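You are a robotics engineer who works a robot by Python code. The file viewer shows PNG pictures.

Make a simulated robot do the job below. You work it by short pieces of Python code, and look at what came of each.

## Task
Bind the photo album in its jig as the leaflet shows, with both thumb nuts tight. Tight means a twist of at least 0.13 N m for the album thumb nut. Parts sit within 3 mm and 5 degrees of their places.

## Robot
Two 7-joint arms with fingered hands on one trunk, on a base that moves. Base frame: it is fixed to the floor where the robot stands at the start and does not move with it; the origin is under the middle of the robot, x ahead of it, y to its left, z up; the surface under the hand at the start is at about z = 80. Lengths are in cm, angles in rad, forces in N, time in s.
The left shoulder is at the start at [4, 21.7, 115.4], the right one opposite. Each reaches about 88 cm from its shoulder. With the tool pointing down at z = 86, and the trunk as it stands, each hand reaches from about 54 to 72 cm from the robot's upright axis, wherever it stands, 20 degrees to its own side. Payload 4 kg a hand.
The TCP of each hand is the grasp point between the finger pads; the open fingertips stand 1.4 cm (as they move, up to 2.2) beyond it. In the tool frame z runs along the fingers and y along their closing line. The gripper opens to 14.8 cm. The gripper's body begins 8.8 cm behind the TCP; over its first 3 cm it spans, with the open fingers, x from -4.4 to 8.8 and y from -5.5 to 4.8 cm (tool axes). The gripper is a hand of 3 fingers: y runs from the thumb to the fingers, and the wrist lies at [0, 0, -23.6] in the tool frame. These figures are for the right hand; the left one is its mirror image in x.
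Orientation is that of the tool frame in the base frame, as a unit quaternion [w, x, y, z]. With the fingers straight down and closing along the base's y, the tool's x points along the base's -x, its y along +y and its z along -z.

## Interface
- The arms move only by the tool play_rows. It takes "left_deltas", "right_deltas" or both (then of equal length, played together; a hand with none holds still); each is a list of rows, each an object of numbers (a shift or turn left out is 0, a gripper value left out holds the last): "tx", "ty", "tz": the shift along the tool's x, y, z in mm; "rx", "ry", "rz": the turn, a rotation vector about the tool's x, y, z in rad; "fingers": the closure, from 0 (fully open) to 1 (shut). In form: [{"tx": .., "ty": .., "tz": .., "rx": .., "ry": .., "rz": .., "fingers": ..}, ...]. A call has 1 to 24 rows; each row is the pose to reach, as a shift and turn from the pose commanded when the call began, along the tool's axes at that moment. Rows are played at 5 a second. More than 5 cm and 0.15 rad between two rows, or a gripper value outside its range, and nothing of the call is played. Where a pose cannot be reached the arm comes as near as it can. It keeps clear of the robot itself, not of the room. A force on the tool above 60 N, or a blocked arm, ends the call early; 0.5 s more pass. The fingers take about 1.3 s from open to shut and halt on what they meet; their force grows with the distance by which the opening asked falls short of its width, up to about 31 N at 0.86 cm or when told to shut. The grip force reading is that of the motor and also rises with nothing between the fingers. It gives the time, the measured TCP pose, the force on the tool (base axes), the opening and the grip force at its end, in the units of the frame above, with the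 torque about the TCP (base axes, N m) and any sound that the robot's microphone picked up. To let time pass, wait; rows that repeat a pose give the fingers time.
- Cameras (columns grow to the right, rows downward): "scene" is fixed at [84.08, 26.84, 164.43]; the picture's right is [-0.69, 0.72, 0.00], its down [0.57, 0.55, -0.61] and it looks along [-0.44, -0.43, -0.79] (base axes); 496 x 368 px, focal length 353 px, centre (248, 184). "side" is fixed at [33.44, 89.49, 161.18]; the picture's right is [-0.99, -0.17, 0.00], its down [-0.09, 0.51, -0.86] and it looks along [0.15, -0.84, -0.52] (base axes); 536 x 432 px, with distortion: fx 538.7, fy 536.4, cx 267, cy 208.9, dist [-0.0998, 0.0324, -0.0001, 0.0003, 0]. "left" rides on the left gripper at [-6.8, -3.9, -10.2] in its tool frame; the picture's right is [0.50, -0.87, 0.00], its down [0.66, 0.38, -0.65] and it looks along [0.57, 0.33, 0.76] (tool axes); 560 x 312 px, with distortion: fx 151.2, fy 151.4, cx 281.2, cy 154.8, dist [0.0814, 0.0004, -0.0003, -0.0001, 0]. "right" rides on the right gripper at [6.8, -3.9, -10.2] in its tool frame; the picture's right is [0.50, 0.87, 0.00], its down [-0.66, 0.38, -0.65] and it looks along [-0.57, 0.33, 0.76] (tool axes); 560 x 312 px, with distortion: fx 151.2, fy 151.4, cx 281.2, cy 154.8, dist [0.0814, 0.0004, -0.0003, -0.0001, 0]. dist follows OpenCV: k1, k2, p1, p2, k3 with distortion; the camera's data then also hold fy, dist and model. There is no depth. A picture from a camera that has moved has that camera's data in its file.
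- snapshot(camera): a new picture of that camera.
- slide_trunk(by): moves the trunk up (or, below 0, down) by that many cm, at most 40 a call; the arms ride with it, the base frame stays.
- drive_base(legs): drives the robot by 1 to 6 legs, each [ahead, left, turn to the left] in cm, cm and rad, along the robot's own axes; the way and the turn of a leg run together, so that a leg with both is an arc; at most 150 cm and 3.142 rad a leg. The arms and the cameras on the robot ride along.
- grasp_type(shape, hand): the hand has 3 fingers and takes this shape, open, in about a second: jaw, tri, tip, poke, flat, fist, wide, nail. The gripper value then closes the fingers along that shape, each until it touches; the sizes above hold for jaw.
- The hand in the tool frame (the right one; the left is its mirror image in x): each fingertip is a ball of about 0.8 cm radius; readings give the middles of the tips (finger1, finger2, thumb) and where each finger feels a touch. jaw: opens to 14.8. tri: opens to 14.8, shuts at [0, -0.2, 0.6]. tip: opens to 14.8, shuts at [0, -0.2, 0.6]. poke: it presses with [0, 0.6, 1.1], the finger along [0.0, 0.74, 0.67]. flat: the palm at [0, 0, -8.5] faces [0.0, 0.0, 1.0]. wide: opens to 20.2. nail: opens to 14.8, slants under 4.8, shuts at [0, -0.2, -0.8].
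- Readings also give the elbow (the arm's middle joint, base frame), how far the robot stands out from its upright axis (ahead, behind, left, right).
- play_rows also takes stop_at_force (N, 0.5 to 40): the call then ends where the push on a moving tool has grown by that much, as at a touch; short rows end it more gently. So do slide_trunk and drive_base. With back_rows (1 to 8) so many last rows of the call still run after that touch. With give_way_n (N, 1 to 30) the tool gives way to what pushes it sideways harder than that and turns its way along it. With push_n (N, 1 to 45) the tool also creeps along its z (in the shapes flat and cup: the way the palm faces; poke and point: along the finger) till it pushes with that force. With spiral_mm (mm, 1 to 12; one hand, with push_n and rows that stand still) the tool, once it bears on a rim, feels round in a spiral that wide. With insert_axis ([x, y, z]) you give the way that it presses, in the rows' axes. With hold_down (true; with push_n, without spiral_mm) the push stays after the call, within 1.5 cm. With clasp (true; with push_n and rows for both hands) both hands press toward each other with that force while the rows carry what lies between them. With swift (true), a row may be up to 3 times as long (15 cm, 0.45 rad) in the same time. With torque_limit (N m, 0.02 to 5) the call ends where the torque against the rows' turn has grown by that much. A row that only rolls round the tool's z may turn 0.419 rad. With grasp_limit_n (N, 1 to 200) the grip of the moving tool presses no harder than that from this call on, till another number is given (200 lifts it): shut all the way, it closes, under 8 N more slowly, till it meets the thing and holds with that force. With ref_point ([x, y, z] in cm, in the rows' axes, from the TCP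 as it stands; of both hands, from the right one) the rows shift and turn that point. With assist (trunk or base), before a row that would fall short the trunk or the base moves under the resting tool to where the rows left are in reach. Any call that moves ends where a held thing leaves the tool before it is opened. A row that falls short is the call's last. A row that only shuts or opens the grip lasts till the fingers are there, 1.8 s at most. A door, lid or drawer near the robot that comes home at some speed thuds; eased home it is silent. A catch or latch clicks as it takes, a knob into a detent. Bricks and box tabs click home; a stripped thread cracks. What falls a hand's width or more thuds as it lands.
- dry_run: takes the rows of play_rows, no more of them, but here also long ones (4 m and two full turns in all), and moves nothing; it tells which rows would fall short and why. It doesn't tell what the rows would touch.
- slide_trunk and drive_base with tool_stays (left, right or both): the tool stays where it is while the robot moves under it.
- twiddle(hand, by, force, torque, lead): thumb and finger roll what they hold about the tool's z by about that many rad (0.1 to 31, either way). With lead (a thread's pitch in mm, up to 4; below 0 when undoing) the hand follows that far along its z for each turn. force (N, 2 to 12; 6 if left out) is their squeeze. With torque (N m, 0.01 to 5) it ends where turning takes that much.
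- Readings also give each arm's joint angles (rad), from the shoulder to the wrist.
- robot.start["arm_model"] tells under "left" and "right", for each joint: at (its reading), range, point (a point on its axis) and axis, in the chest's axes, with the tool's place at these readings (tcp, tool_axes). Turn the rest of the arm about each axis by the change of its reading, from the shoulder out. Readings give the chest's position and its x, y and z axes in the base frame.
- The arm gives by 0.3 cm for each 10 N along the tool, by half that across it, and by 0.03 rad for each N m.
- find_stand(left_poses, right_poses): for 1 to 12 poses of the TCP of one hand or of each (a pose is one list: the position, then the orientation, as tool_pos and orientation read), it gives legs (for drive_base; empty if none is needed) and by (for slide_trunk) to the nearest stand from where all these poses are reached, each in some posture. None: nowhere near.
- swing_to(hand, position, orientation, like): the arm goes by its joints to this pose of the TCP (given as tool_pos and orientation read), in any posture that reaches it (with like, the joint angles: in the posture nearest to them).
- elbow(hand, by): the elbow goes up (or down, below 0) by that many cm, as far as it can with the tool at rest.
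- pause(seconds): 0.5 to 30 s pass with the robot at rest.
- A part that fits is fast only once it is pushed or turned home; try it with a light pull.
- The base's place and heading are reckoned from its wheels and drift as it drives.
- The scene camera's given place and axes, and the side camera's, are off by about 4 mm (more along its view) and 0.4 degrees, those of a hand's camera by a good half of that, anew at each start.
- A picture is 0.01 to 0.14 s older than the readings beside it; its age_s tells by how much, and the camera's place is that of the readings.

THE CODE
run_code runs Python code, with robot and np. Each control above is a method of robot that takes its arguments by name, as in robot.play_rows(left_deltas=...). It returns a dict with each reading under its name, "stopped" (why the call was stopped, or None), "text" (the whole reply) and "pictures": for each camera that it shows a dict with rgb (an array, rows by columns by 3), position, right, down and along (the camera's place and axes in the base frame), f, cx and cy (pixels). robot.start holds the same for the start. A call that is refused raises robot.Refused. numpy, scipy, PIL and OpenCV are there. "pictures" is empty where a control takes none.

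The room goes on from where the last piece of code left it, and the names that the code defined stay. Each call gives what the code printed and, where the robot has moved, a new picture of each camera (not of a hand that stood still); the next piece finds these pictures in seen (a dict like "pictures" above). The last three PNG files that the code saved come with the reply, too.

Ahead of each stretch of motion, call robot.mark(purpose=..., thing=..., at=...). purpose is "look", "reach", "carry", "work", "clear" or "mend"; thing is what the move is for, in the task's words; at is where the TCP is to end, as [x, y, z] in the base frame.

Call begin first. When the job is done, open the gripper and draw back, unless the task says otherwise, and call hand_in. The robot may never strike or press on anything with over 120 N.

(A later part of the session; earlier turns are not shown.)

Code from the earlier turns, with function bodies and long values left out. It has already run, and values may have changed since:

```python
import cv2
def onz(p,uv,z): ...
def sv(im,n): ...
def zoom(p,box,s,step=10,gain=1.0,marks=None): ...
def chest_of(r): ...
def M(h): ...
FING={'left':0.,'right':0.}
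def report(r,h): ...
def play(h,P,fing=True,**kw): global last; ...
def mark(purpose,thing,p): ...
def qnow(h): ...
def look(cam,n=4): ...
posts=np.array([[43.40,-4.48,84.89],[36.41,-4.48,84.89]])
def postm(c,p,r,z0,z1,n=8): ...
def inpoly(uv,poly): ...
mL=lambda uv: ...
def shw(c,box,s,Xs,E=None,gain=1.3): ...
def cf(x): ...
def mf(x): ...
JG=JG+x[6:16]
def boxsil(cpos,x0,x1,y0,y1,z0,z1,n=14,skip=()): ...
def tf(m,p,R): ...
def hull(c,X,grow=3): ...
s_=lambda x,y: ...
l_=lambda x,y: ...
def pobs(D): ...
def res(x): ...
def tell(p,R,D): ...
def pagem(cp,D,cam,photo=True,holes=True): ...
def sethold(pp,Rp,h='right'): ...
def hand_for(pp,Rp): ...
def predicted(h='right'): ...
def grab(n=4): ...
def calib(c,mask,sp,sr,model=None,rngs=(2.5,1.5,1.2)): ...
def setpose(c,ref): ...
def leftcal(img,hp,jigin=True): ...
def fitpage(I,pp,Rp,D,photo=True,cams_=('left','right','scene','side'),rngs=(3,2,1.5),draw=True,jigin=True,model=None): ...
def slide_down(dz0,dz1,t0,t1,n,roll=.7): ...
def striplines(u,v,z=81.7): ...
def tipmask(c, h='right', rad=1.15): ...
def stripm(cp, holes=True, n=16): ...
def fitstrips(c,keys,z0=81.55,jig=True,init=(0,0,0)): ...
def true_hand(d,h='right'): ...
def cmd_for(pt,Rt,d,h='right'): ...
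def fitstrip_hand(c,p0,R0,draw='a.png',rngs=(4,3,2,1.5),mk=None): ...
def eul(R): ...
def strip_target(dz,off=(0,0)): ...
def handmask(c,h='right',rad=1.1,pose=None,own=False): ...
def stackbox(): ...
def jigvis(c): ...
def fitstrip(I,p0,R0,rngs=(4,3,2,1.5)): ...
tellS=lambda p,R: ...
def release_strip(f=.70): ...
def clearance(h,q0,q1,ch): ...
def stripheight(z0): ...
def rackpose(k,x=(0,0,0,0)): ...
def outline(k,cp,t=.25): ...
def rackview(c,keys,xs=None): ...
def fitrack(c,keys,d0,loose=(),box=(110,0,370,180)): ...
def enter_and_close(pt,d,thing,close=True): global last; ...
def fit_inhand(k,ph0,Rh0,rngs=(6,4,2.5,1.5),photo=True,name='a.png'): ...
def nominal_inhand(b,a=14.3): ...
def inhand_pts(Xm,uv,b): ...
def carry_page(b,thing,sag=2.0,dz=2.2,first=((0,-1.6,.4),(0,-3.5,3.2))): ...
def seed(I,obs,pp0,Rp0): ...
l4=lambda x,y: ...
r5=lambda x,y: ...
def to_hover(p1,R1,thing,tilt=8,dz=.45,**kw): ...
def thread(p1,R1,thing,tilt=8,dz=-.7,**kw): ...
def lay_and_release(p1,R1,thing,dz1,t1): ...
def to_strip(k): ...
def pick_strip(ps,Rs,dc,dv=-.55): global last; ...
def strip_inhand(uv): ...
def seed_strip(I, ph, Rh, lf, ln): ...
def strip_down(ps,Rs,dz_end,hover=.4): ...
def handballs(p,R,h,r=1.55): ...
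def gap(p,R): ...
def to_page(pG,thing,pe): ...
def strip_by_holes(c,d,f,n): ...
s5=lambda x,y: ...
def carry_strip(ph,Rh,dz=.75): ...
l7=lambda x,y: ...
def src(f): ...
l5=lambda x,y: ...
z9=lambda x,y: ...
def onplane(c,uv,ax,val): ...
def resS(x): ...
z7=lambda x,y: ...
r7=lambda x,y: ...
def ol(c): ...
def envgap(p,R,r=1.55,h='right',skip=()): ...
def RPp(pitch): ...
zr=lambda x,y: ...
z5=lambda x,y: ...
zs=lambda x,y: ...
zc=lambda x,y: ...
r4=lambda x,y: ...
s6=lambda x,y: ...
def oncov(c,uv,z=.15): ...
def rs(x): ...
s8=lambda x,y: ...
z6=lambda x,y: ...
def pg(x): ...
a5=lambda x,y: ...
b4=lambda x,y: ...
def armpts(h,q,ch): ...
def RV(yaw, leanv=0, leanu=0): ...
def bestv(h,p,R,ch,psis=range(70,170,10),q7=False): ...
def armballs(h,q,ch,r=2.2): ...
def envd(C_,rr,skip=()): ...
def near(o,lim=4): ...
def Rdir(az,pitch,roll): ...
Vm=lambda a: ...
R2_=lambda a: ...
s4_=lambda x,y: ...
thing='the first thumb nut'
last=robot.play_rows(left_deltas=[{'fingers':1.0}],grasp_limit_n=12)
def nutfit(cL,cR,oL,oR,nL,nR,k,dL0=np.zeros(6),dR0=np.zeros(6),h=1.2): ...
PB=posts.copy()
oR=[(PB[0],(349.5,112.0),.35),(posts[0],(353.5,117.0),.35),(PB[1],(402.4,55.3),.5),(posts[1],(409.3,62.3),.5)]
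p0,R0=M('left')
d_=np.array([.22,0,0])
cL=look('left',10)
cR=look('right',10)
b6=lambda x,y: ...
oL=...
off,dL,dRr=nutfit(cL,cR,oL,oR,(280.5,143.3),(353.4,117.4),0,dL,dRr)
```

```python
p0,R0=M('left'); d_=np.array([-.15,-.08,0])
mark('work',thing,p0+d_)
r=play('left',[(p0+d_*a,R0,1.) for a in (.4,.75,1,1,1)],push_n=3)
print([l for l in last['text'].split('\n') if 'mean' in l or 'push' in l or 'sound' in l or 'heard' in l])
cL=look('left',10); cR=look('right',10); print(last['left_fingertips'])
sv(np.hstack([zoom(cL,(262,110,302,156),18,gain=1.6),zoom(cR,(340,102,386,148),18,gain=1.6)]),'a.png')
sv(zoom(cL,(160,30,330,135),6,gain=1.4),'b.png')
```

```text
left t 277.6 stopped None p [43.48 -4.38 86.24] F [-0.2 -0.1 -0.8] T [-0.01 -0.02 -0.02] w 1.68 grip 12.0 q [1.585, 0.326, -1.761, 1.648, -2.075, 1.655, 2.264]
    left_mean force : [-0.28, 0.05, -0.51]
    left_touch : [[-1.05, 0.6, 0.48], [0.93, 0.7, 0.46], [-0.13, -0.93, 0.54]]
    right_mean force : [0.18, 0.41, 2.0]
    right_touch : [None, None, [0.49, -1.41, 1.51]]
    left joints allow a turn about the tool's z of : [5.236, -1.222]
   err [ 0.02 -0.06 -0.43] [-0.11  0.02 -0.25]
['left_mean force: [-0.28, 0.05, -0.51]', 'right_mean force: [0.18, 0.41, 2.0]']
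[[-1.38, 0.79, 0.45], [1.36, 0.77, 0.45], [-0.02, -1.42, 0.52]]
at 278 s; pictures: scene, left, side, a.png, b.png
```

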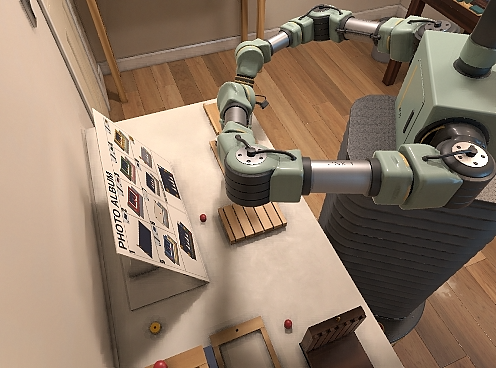

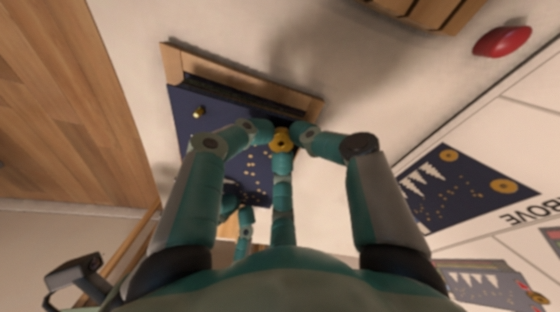

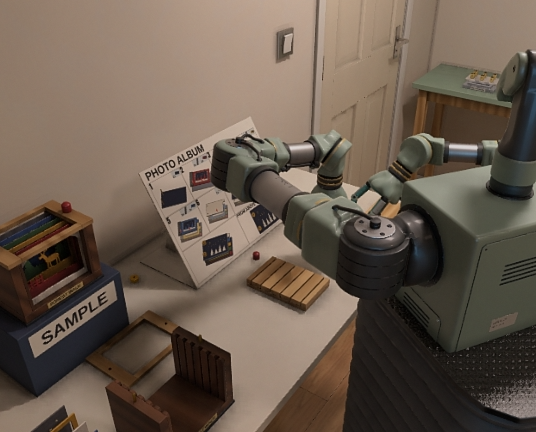

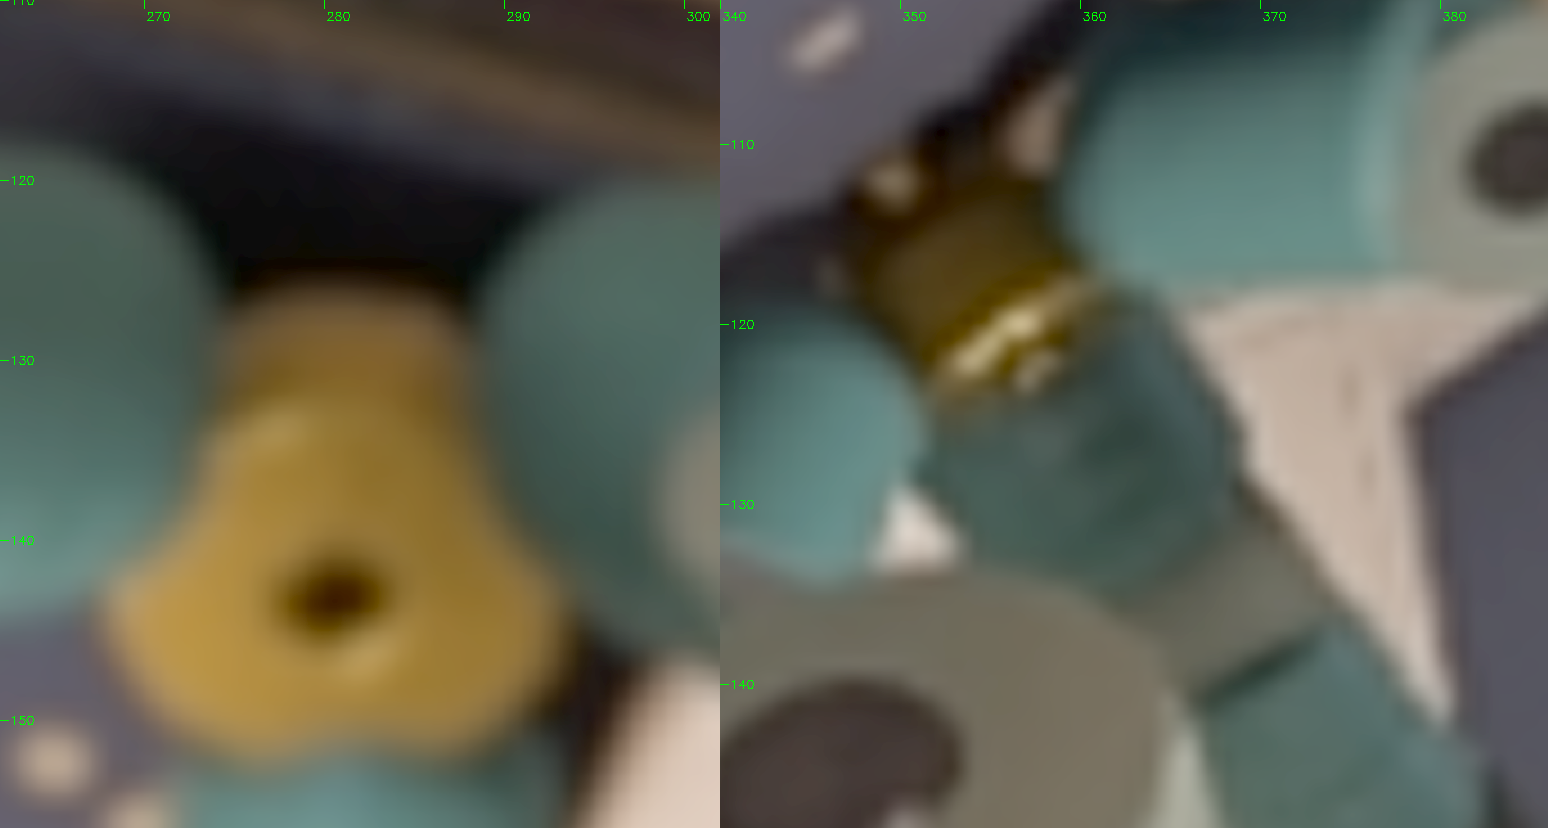

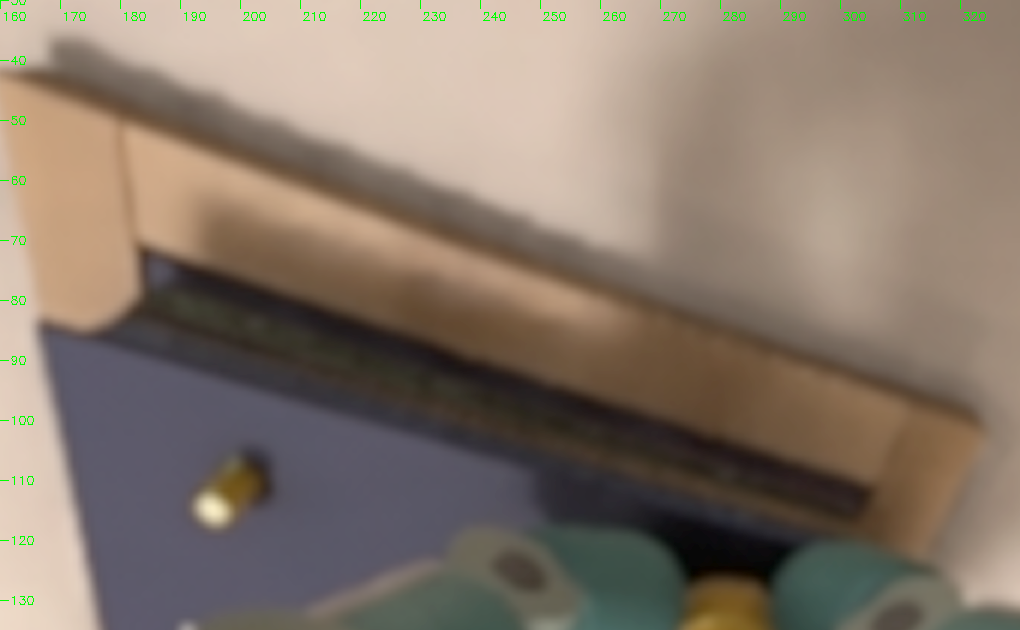

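```python
p0,R0=M('left')
mark('work',thing,p0+[0,0,-.2])
last=robot.play_rows(left_deltas=[{'fingers':1.0}]*5,push_n=3); report(last,'left')
cR=look('right',10); cL=look('left',4)
sv(np.hstack([zoom(cL,(262,110,302,156),18,gain=1.6),zoom(cR,(335,97,381,143),18,gain=2.4)]),'a.png')
```

```text
left t 279.3 stopped None p [43.6  -4.33 85.99] F [0.3 0.5 4.3] T [ 0.04  0.02 -0.02] w 1.68 grip 12.2 q [1.581, 0.328, -1.763, 1.646, -2.077, 1.651, 2.265]
    left_mean force : [0.03, 0.32, 2.2]
    left_touch : [[-0.96, 0.7, 0.43], [0.81, 0.65, 0.48], [-0.11, -0.84, 0.56]]
    right_mean force : [-0.44, -0.02, 1.22]
    right_touch : [None, None, [0.47, -1.46, 1.58]]
    left joints allow a turn about the tool's z of : [5.236, -1.222]
at 279 s; pictures: scene, side, a.png
```

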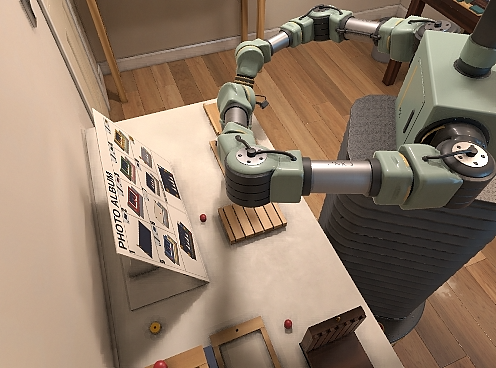

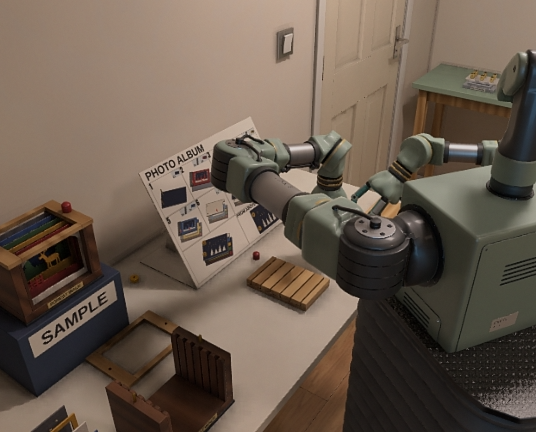

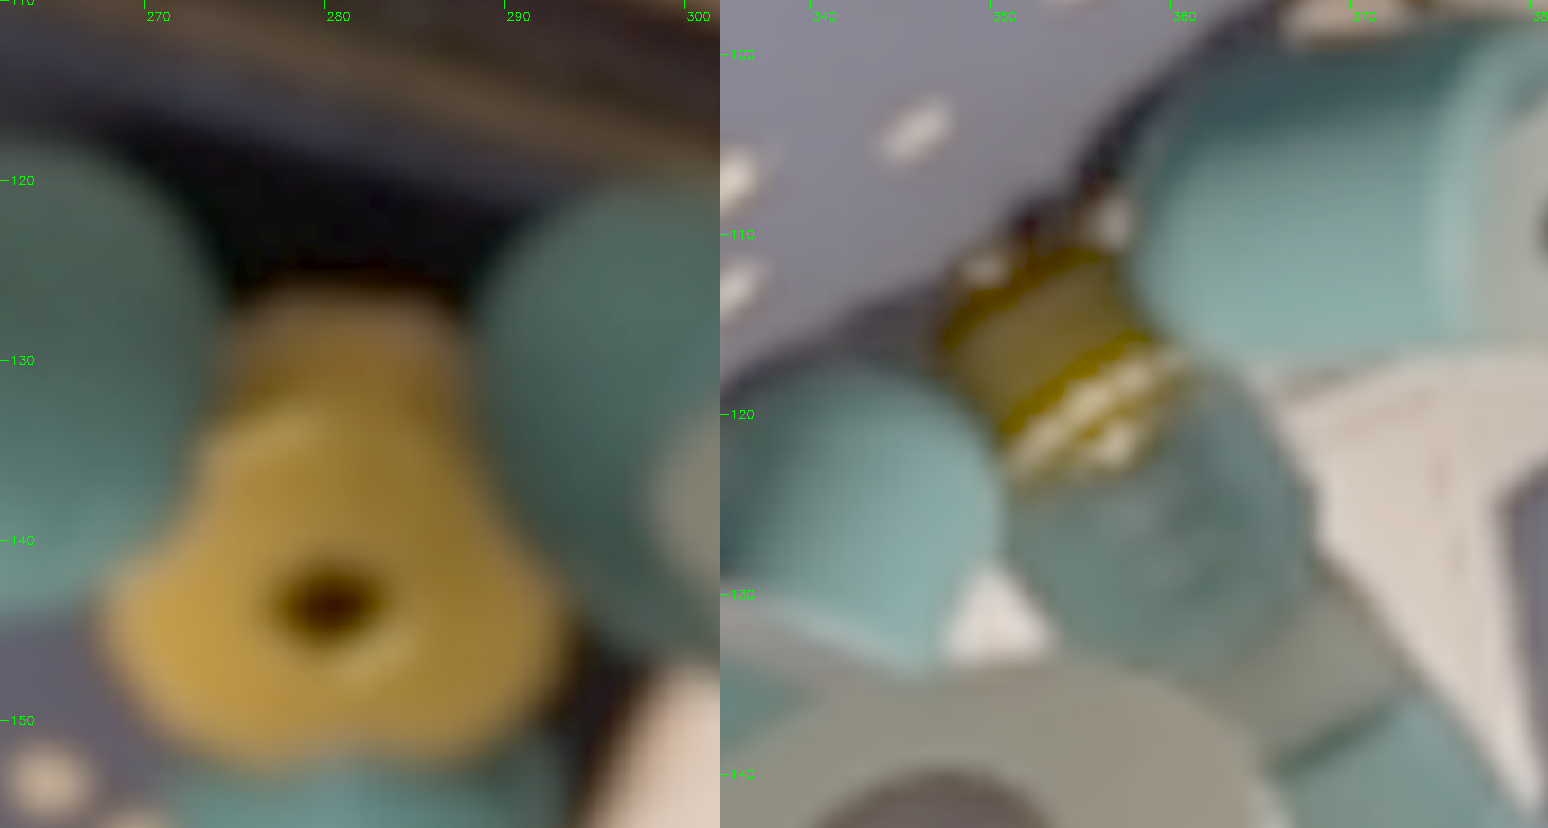

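```python
mark('work',thing,M('left')[0]+[0,0,-.1])
cR1=cR
last=robot.twiddle(hand='left',by=6.3,force=6,torque=0.17,lead=1.0); report(last,'left'); print(last['text'].split('chest axes')[1]); print(last['left_fingertips'])
cR=look('right',10); cL=look('left',4)
sv(np.hstack([zoom(cL,(262,110,302,156),18,gain=1.6),zoom(cR,(335,97,381,143),18,gain=2.4)]),'a.png')
```

```text
left t 298.9 stopped None p [43.27 -4.31 85.83] F [0.8 0.2 0.6] T [-0.01  0.03  0.02] w 2.42 grip 0.1 q [1.751, 0.272, -2.023, 1.653, -1.815, 1.372, -0.789]
    left_mean force : [-0.11, 0.06, 0.2]
    right_mean force : [-0.63, -0.36, 1.48]
    right_touch : [None, None, [0.48, -1.39, 1.47]]
    fingers rolled : 6.301
    strokes : 3
: [[0.5079, -0.8614, -0.0049], [0.8614, 0.5079, 0.0008], [0.0018, -0.0046, 1.0]]
fingers rolled: 6.301
strokes: 3
[[-1.86, 0.99, 0.65], [1.76, 1.01, 0.57], [-0.05, -2.08, 0.6]]
at 299 s; pictures: scene, left, side, a.png
```

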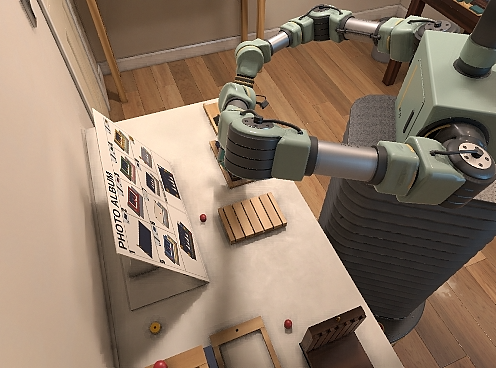

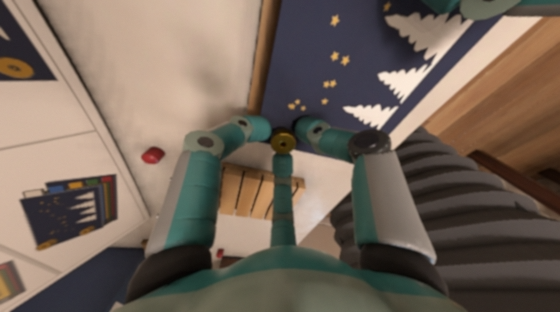

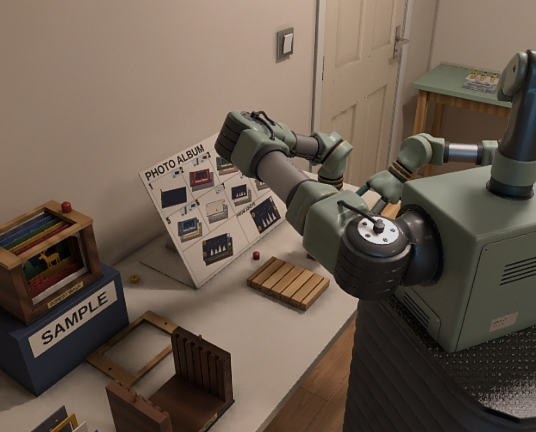

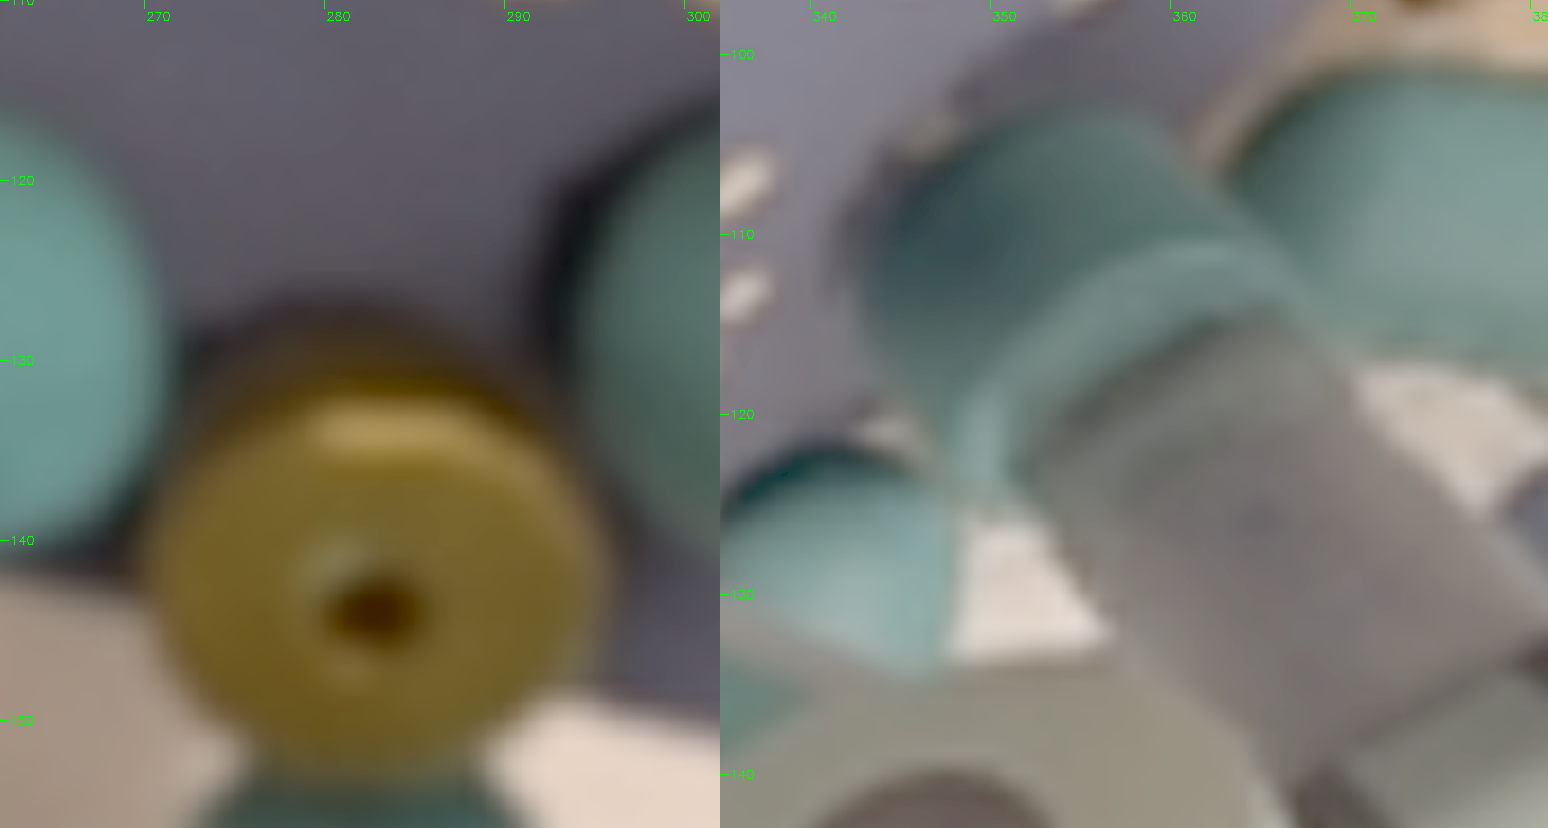

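```python
def yawL():
    c=M('left')[1]@[-6.8,-3.9,0]; return np.degrees(np.arctan2(c[1],c[0]))
print('yaw',yawL().round(1),'tilt',np.degrees(M('left')[1][:2,2]).round(1))
B_=armballs('right',qnow('right'),chest_of(last),1.2)
for k in (0,1):
    g=[]
    for y_ in range(-180,180,20):
        A_=handballs(posts[k]+[0,0,.6],RV(y_),'left',2.2); g.append(float((np.linalg.norm(A_[0][:,None]-B_[0][None],axis=2)-A_[1][:,None]-B_[1][None]).min().round(1)))
    print(k,dict(zip(range(-180,180,20),g)))
cL=look('left',12); cR=look('right',4)
sv(np.hstack([zoom(cL,(220,0,460,200),4,gain=1.4),cv2.resize(zoom(cR,(300,0,560,260),3,gain=1.3),(800,800))]),'a.png')
```

```text
yaw -72.7 tilt [ 0.2 -0. ]
0 {-180: 4.6, -160: 4.7, -140: 4.8, -120: 3.9, -100: 4.2, -80: 4.6, -60: 4.6, -40: 4.7, -20: 5.4, 0: 6.6, 20: 6.5, 40: 5.2, 60: 4.6, 80: 4.7, 100: 5.4, 120: 6.6, 140: 6.5, 160: 5.2}
1 {-180: 3.9, -160: 3.0, -140: 3.0, -120: 3.8, -100: 2.3, -80: 2.5, -60: 3.9, -40: 3.0, -20: 3.0, 0: 3.9, 20: 5.4, 40: 5.5, 60: 3.9, 80: 3.0, 100: 3.0, 120: 3.9, 140: 5.4, 160: 5.5}
at 299 s; pictures: a.png
```

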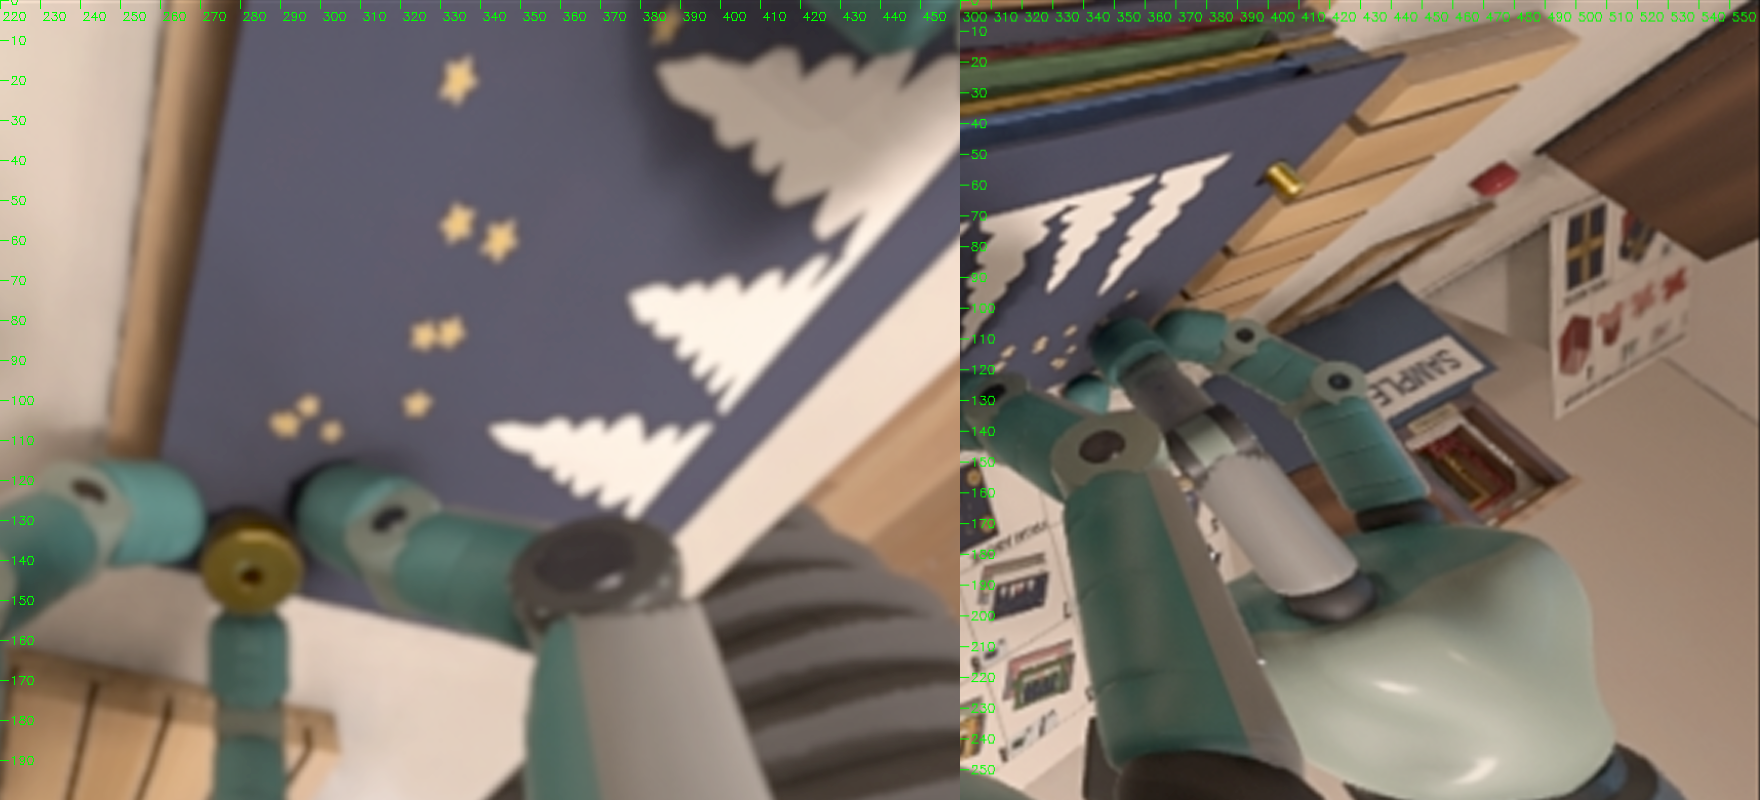

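```python
def rewind(to=111,shift=(0,0,0)):
    global last
    p0,R0=M('left'); a=(to-yawL())%360; n=int(np.ceil(np.radians(a)/.38)); 
    rows=[]
    for k in np.linspace(0,1,n+1)[1:]:
        rows.append({'rz':float(-np.radians(a)*k)})
    if np.any(shift):
        t=R0.T@np.array(shift,float)*10; rows.append({'rz':rows[-1]['rz'],'tx':float(t[0]),'ty':float(t[1]),'tz':float(t[2])})
    last=robot.play_rows(left_deltas=rows); report(last,'left')
mark('work',thing,M('left')[0])
rewind(111)
cR2=look('right',14); cL=look('left',8)
sv(np.hstack([zoom(cR1,(338,100,368,130),20,gain=2.4),zoom(cR2,(338,100,368,130),20,gain=2.4),zoom(cL,(265,122,295,152),20,gain=1.6)]),'a.png'); print(last['left_fingertips'])
```

```text
left t 301.3 stopped None p [43.37 -4.34 85.82] F [-0.  -0.7  0.7] T [0.   0.01 0.  ] w 2.42 grip 0.0 q [1.552, 0.332, -1.721, 1.651, -2.126, 1.695, 2.3]
    right_touch : [None, None, [0.48, -1.44, 1.56]]
    left joints allow a turn about the tool's z of : [5.411, -1.222]
[[-1.86, 0.99, 0.65], [1.76, 1.01, 0.57], [-0.05, -2.08, 0.6]]
at 301 s; pictures: scene, left, side, a.png
```

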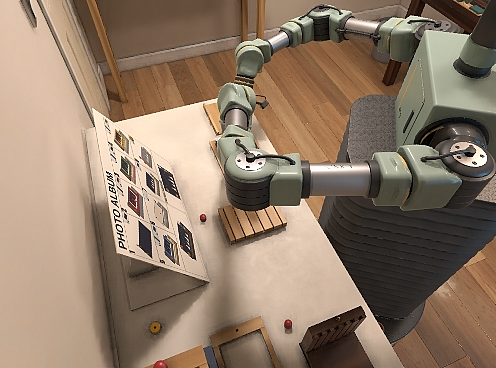

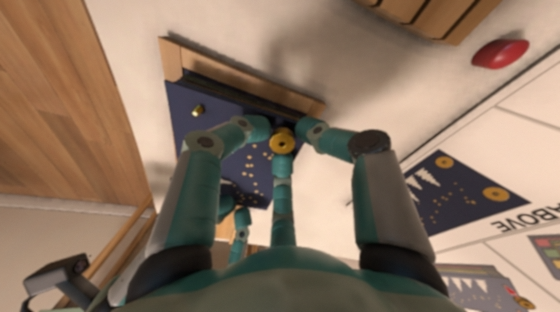

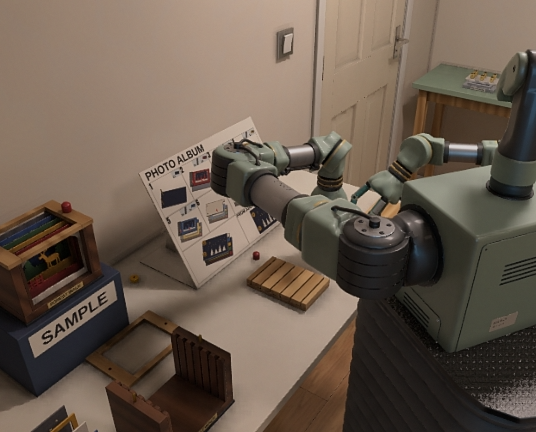

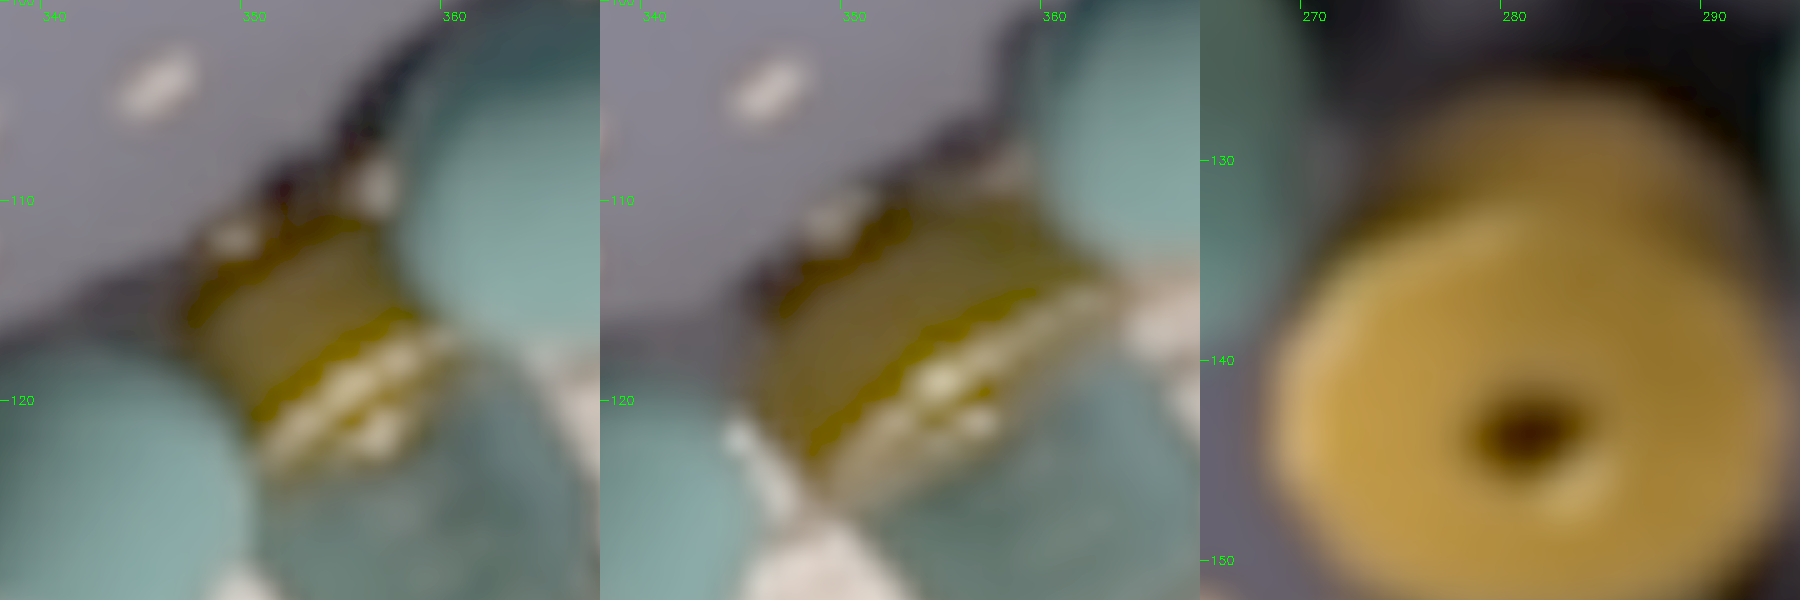

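```python
mark('work',thing,M('left')[0]+[0,0,-.25])
last=robot.twiddle(hand='left',by=18.8,force=6,torque=0.17,lead=1.1); report(last,'left'); print(last['text'].split('chest axes')[1]); print(last['left_fingertips'],'yaw',yawL().round(1))
cR=look('right',12); cL=look('left',6)
sv(np.hstack([zoom(cR2,(338,100,368,130),20,gain=2.4),zoom(cR,(338,100,368,130),20,gain=2.4),zoom(cL,(265,122,295,152),20,gain=1.6)]),'a.png')
```

```text
left t 370.6 stopped None p [43.21 -4.59 85.72] F [ 0.   0.4 -1. ] T [-0.   -0.02 -0.01] w 6.77 grip 0.0 q [1.805, 0.237, -2.11, 1.658, -1.733, 1.271, -2.8]
    left_mean force : [-0.01, 0.16, -0.37]
    right_mean force : [-0.02, -0.03, 1.55]
    right_touch : [None, None, [0.5, -1.42, 1.37]]
    fingers rolled : 17.628
    strokes : 6
: [[0.5079, -0.8614, -0.0049], [0.8614, 0.5079, 0.0008], [0.0018, -0.0046, 1.0]]
fingers rolled: 17.628
strokes: 6
[[-3.6, 2.17, 0.64], [3.63, 2.16, 0.61], [-0.07, -4.16, 0.59]] yaw 170.0
at 371 s; pictures: scene, left, side, a.png
```

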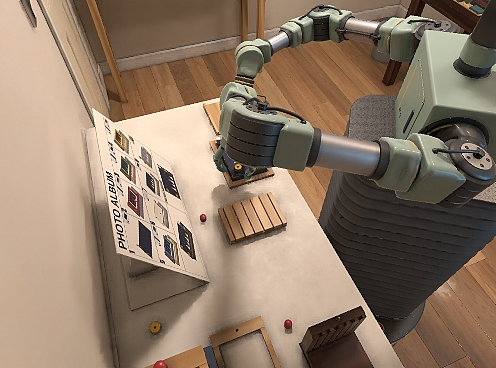

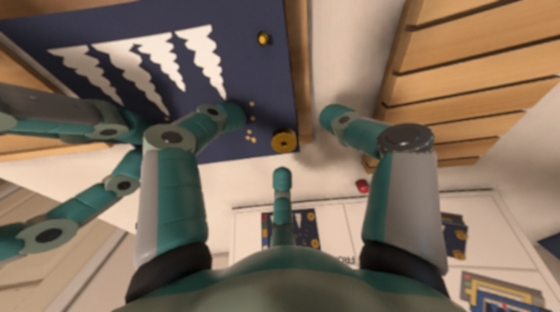

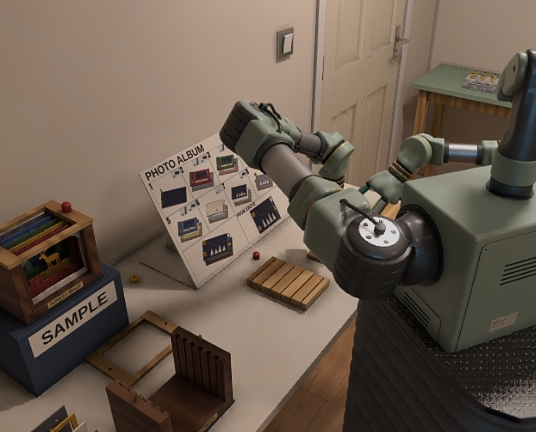

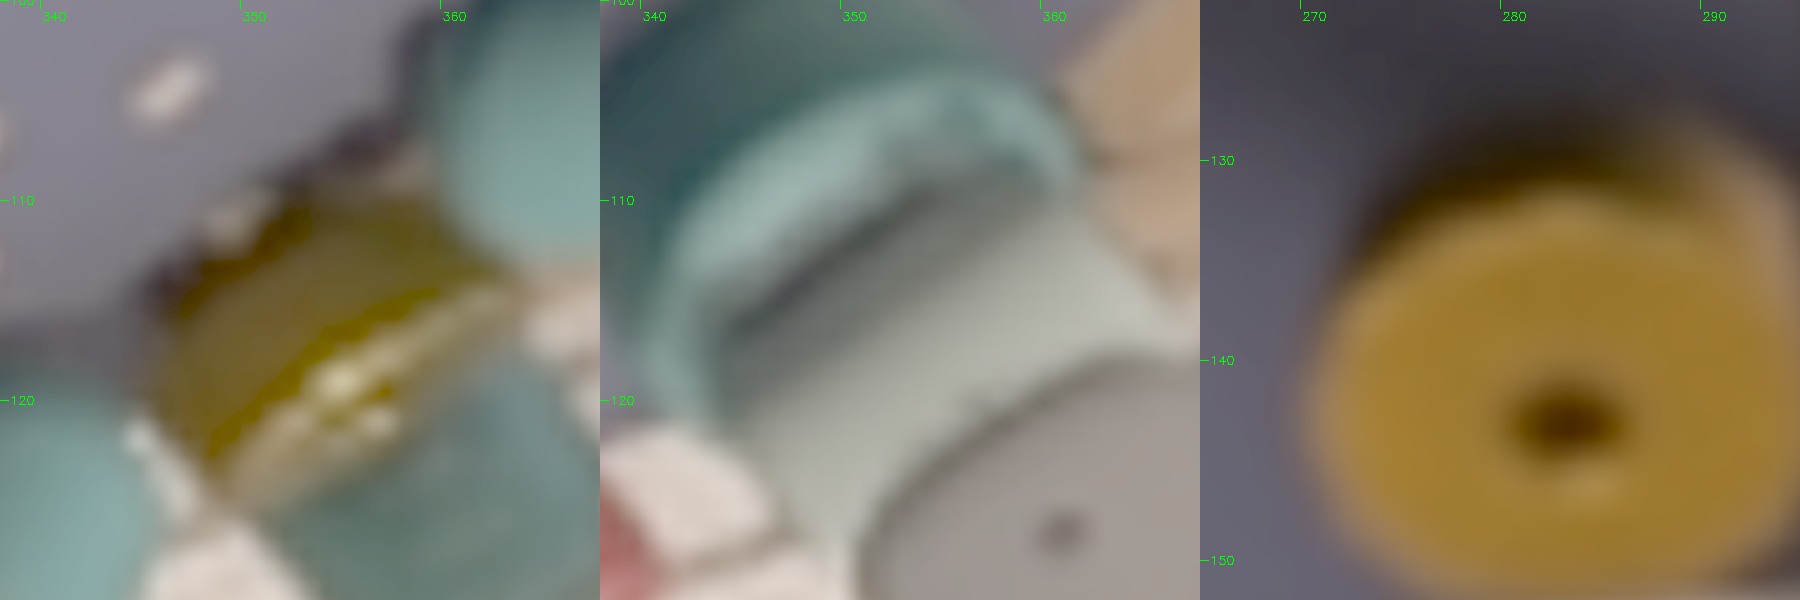

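```python
print(last['text']); print({k:v for k,v in last.items() if k not in('text','pictures') and not k.startswith('left_') and not k.startswith('right_')})
cL=look('left',12); cc=look('scene',12)
sv(np.hstack([zoom(cL,(200,0,340,175),5,gain=1.5),cv2.resize(zoom(cc,(222,152,257,187),25,gain=1.3),(875,875))]),'a.png')
```

```text
time_s: 370.6
left_tool_pos: [37.31, -22.27, 85.72]
left_orientation: [0.005, 0.999, -0.043, 0.005]
left_ft_force: [0.2, 0.4, -1.0]
left_mean force: [-0.01, 0.16, -0.37]
left_torque: [-0.01, -0.02, -0.01]
left_width: 6.77
left_finger_force: 0.0
left_shape: tip
left_fingertips: [[-3.6, 2.17, 0.64], [3.63, 2.16, 0.61], [-0.07, -4.16, 0.59]]
left_joint angles: [1.805, 0.237, -2.11, 1.658, -1.733, 1.271, -2.8]
left_elbow: [52.27, -1.67, 122.11]
right_tool_pos: [30.01, -31.78, 86.09]
right_orientation: [0.219, 0.395, 0.853, 0.263]
right_ft_force: [0.3, -0.1, 1.1]
right_mean force: [-0.02, -0.03, 1.55]
right_torque: [0.01, -0.02, 0.03]
right_width: 1.17
right_finger_force: 0.3
right_shape: jaw
right_fingertips: [[1.17, 0.67, 0.55], [-1.21, 0.69, 0.6], [0.06, -1.32, 0.51]]
right_touch: [-, -, [0.5, -1.42, 1.37]]
right_joint angles: [1.293, 0.67, -1.477, 1.599, -1.648, 1.08, 1.871]
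right_elbow: [-11.16, -31.83, 107.0]
trunk travel left (down, up): [-32.3, 18.2]
robot x, y, heading: [8.19, 17.84, -1.037]
stands out: [58.9, 27.6, 34.8, 49.1]
chest position: [8.36, 17.71, 115.16]
chest axes: [[0.5079, -0.8614, -0.0049], [0.8614, 0.5079, 0.0008], [0.0018, -0.0046, 1.0]]
fingers rolled: 17.628
strokes: 6
{'stopped': None, 'time_s': 370.6, 'trunk travel left (down, up)': [-32.3, 18.2], 'robot x, y, heading': [8.19, 17.84, -1.037], 'stands out': [58.9, 27.6, 34.8, 49.1], 'chest position': [8.36, 17.71, 115.16], 'chest axes': [[0.5079, -0.8614, -0.0049], [0.8614, 0.5079, 0.0008], [0.0018, -0.0046, 1.0]], 'fingers rolled': 17.628, 'strokes': 6}
at 371 s; pictures: a.png
```

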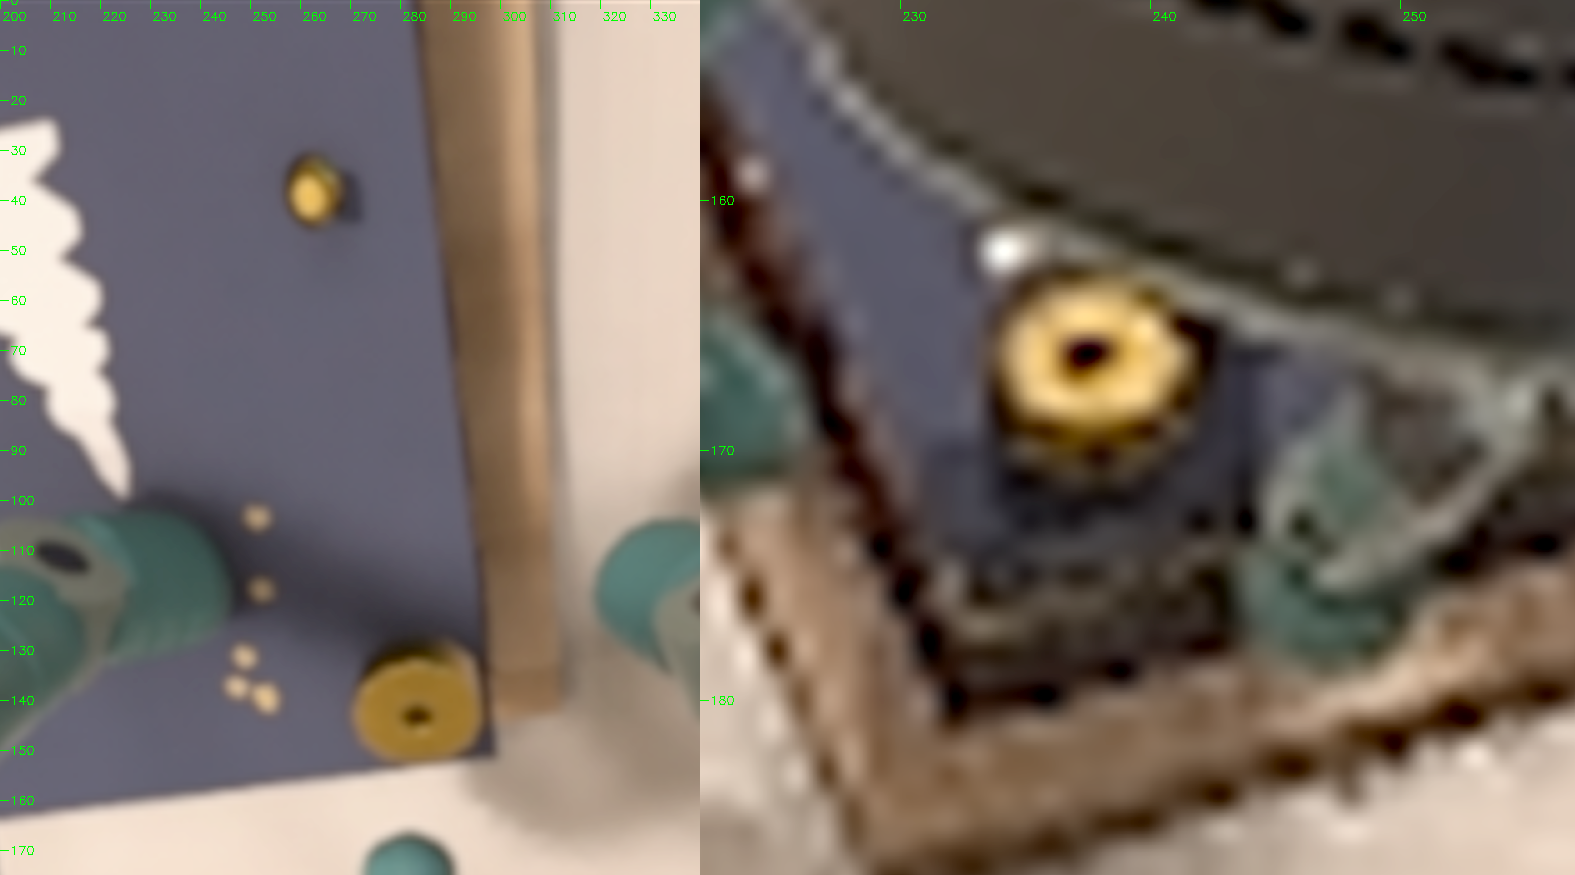

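```python
def rewind(to=111,shift=(0,0,0),f=None):
    global last
    p0,R0=M('left'); a=(to-yawL())%360; n=int(np.ceil(np.radians(a)/.38)); f0=1-(np.linalg.norm(np.array(last['left_fingertips'])[:,:2],axis=1).mean()-.8)/7.35
    rows=[]
    for k in np.linspace(0,1,n+1)[1:]:
        rows.append({'rz':float(-np.radians(a)*k)})
        if f is not None: rows[-1]['fingers']=float(f0+(f-f0)*k)
    if np.any(shift):
        t=R0.T@np.array(shift,float)*10; rows.append(dict(rows[-1],tx=float(t[0]),ty=float(t[1]),tz=float(t[2])))
    last=robot.play_rows(left_deltas=rows); report(last,'left')
    if f is not None: FING['left']=f
mark('work',thing,M('left')[0])
rewind(111,f=.8)
cR3=look('right',14); cL=look('left',8)
sv(np.hstack([zoom(cR2,(338,100,368,130),20,gain=2.4),zoom(cR3,(338,100,368,130),20,gain=2.4),zoom(cL,(265,122,295,152),20,gain=1.6)]),'a.png'); print(last['left_fingertips'])
```

```text
left t 374.1 stopped None p [43.23 -4.57 85.67] F [0.6 0.6 1. ] T [ 0.02  0.02 -0.01] w 2.88 grip 0.1 q [1.506, 0.333, -1.66, 1.66, -2.206, 1.761, 2.279]
    left_touch : [[-1.9, 0.72, 1.53], None, None]
    right_touch : [None, None, [0.48, -1.4, 1.58]]
    left joints allow a turn about the tool's z of : [5.411, -1.047]
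[[-1.87, 1.1, 0.66], [1.91, 1.12, 0.62], [-0.08, -2.3, 0.64]]
at 374 s; pictures: scene, left, side, a.png
```

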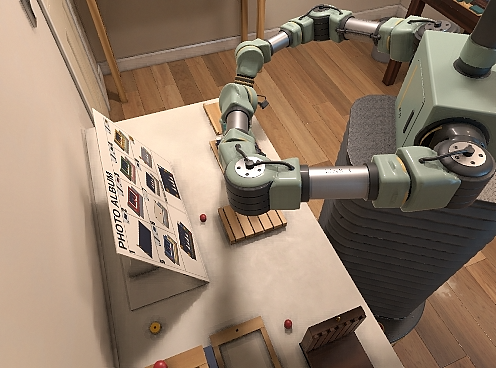

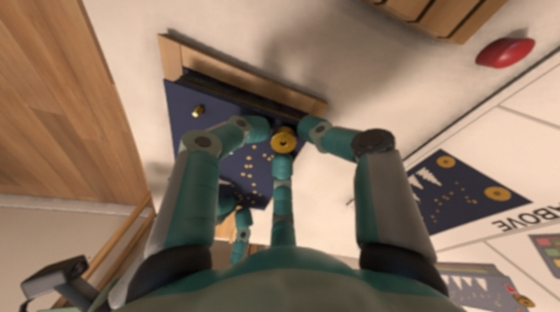

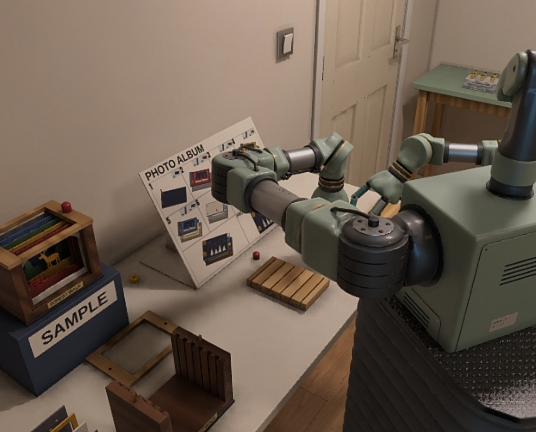

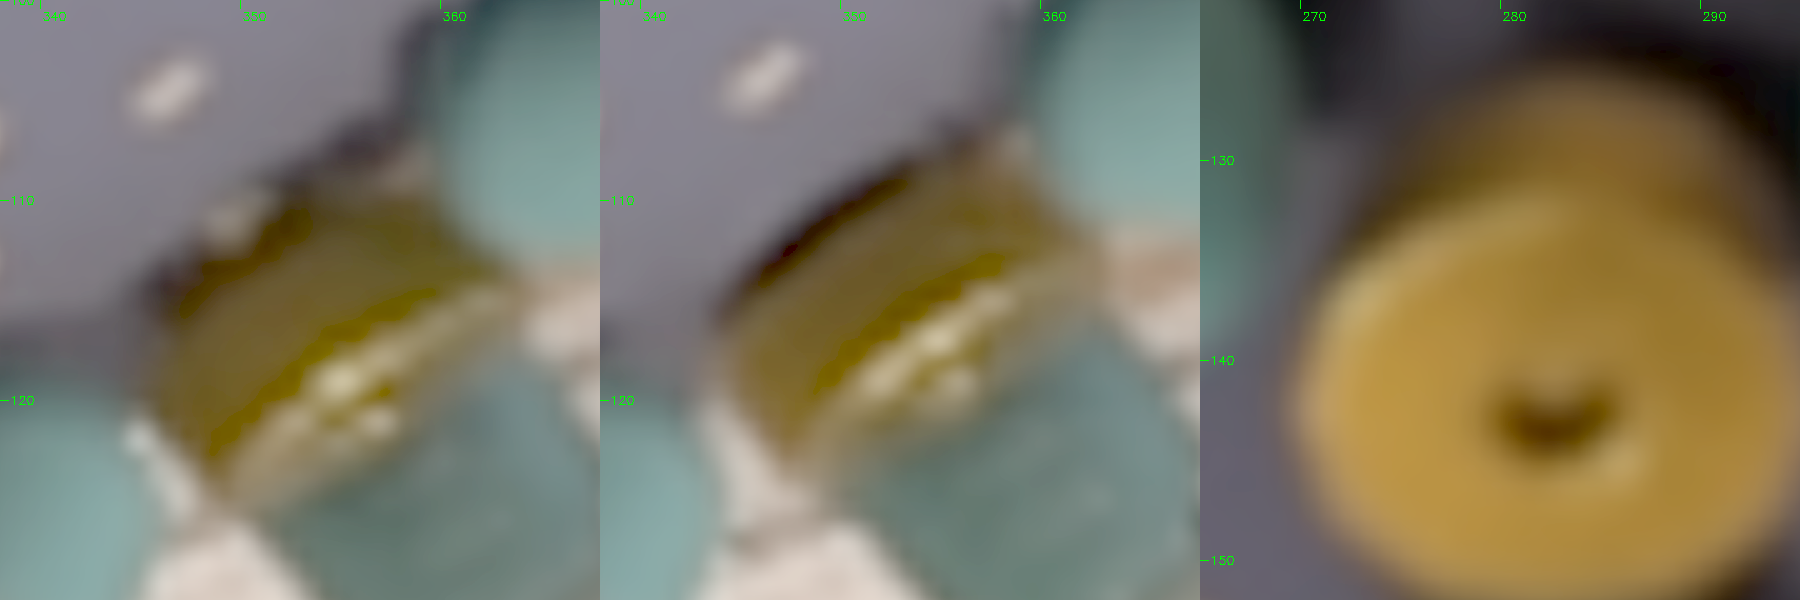

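```python
p0,R0=M('left'); cL=look('left',3)
Nn=onz(cL,(282.6,143.0),p0[2]-.42); print('nut - TCP',(Nn-p0).round(2))
sh=np.r_[(Nn-p0)[:2]*.8,.13]
mark('work',thing,p0+sh)
r=play('left',[(p0+sh,R0,None)],fing=False)
last=robot.twiddle(hand='left',by=6.2,force=8,torque=0.18,lead=0.8); report(last,'left'); print(last['text'].split('chest axes')[1]); print(last['left_fingertips'],'yaw',yawL().round(1))
cR=look('right',12); cL=look('left',6)
sv(np.hstack([zoom(cR3,(338,100,368,130),20,gain=2.4),zoom(cR,(338,100,368,130),20,gain=2.4),zoom(cL,(265,122,295,152),20,gain=1.6)]),'a.png')
```

```text
nut - TCP [ 0.12  0.05 -0.42]
left t 374.9 stopped None p [43.33 -4.45 85.75] F [-0.  -0.2 -0.2] T [ 0.   -0.01 -0.02] w 2.98 grip 0.1 q [1.508, 0.333, -1.66, 1.656, -2.203, 1.763, 2.276]
    right_touch : [None, None, [0.49, -1.43, 1.46]]
    left joints allow a turn about the tool's z of : [5.411, -1.047]
   err [ 0.01  0.08 -0.05] [ 0.02  0.11 -0.16]
left t 394.4 stopped None p [43.27 -4.52 86.2 ] F [-0.6  0.7  1. ] T [-0.02  0.01  0.01] w 2.55 grip 0.0 q [1.731, 0.278, -1.983, 1.66, -1.868, 1.414, -0.641]
    left_mean force : [0.21, 0.45, 0.9]
    right_mean force : [-0.89, -0.29, 3.49]
    right_touch : [None, None, [0.44, -1.45, 1.45]]
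    fingers rolled : 6.196
    strokes : 3
: [[0.5079, -0.8614, -0.0047], [0.8614, 0.5079, 0.0008], [0.0017, -0.0044, 1.0]]
fingers rolled: 6.196
strokes: 3
[[-1.88, 0.99, 0.61], [1.85, 1.0, 0.64], [0.02, -2.13, 0.63]] yaw -64.6
at 394 s; pictures: scene, left, side, a.png
```

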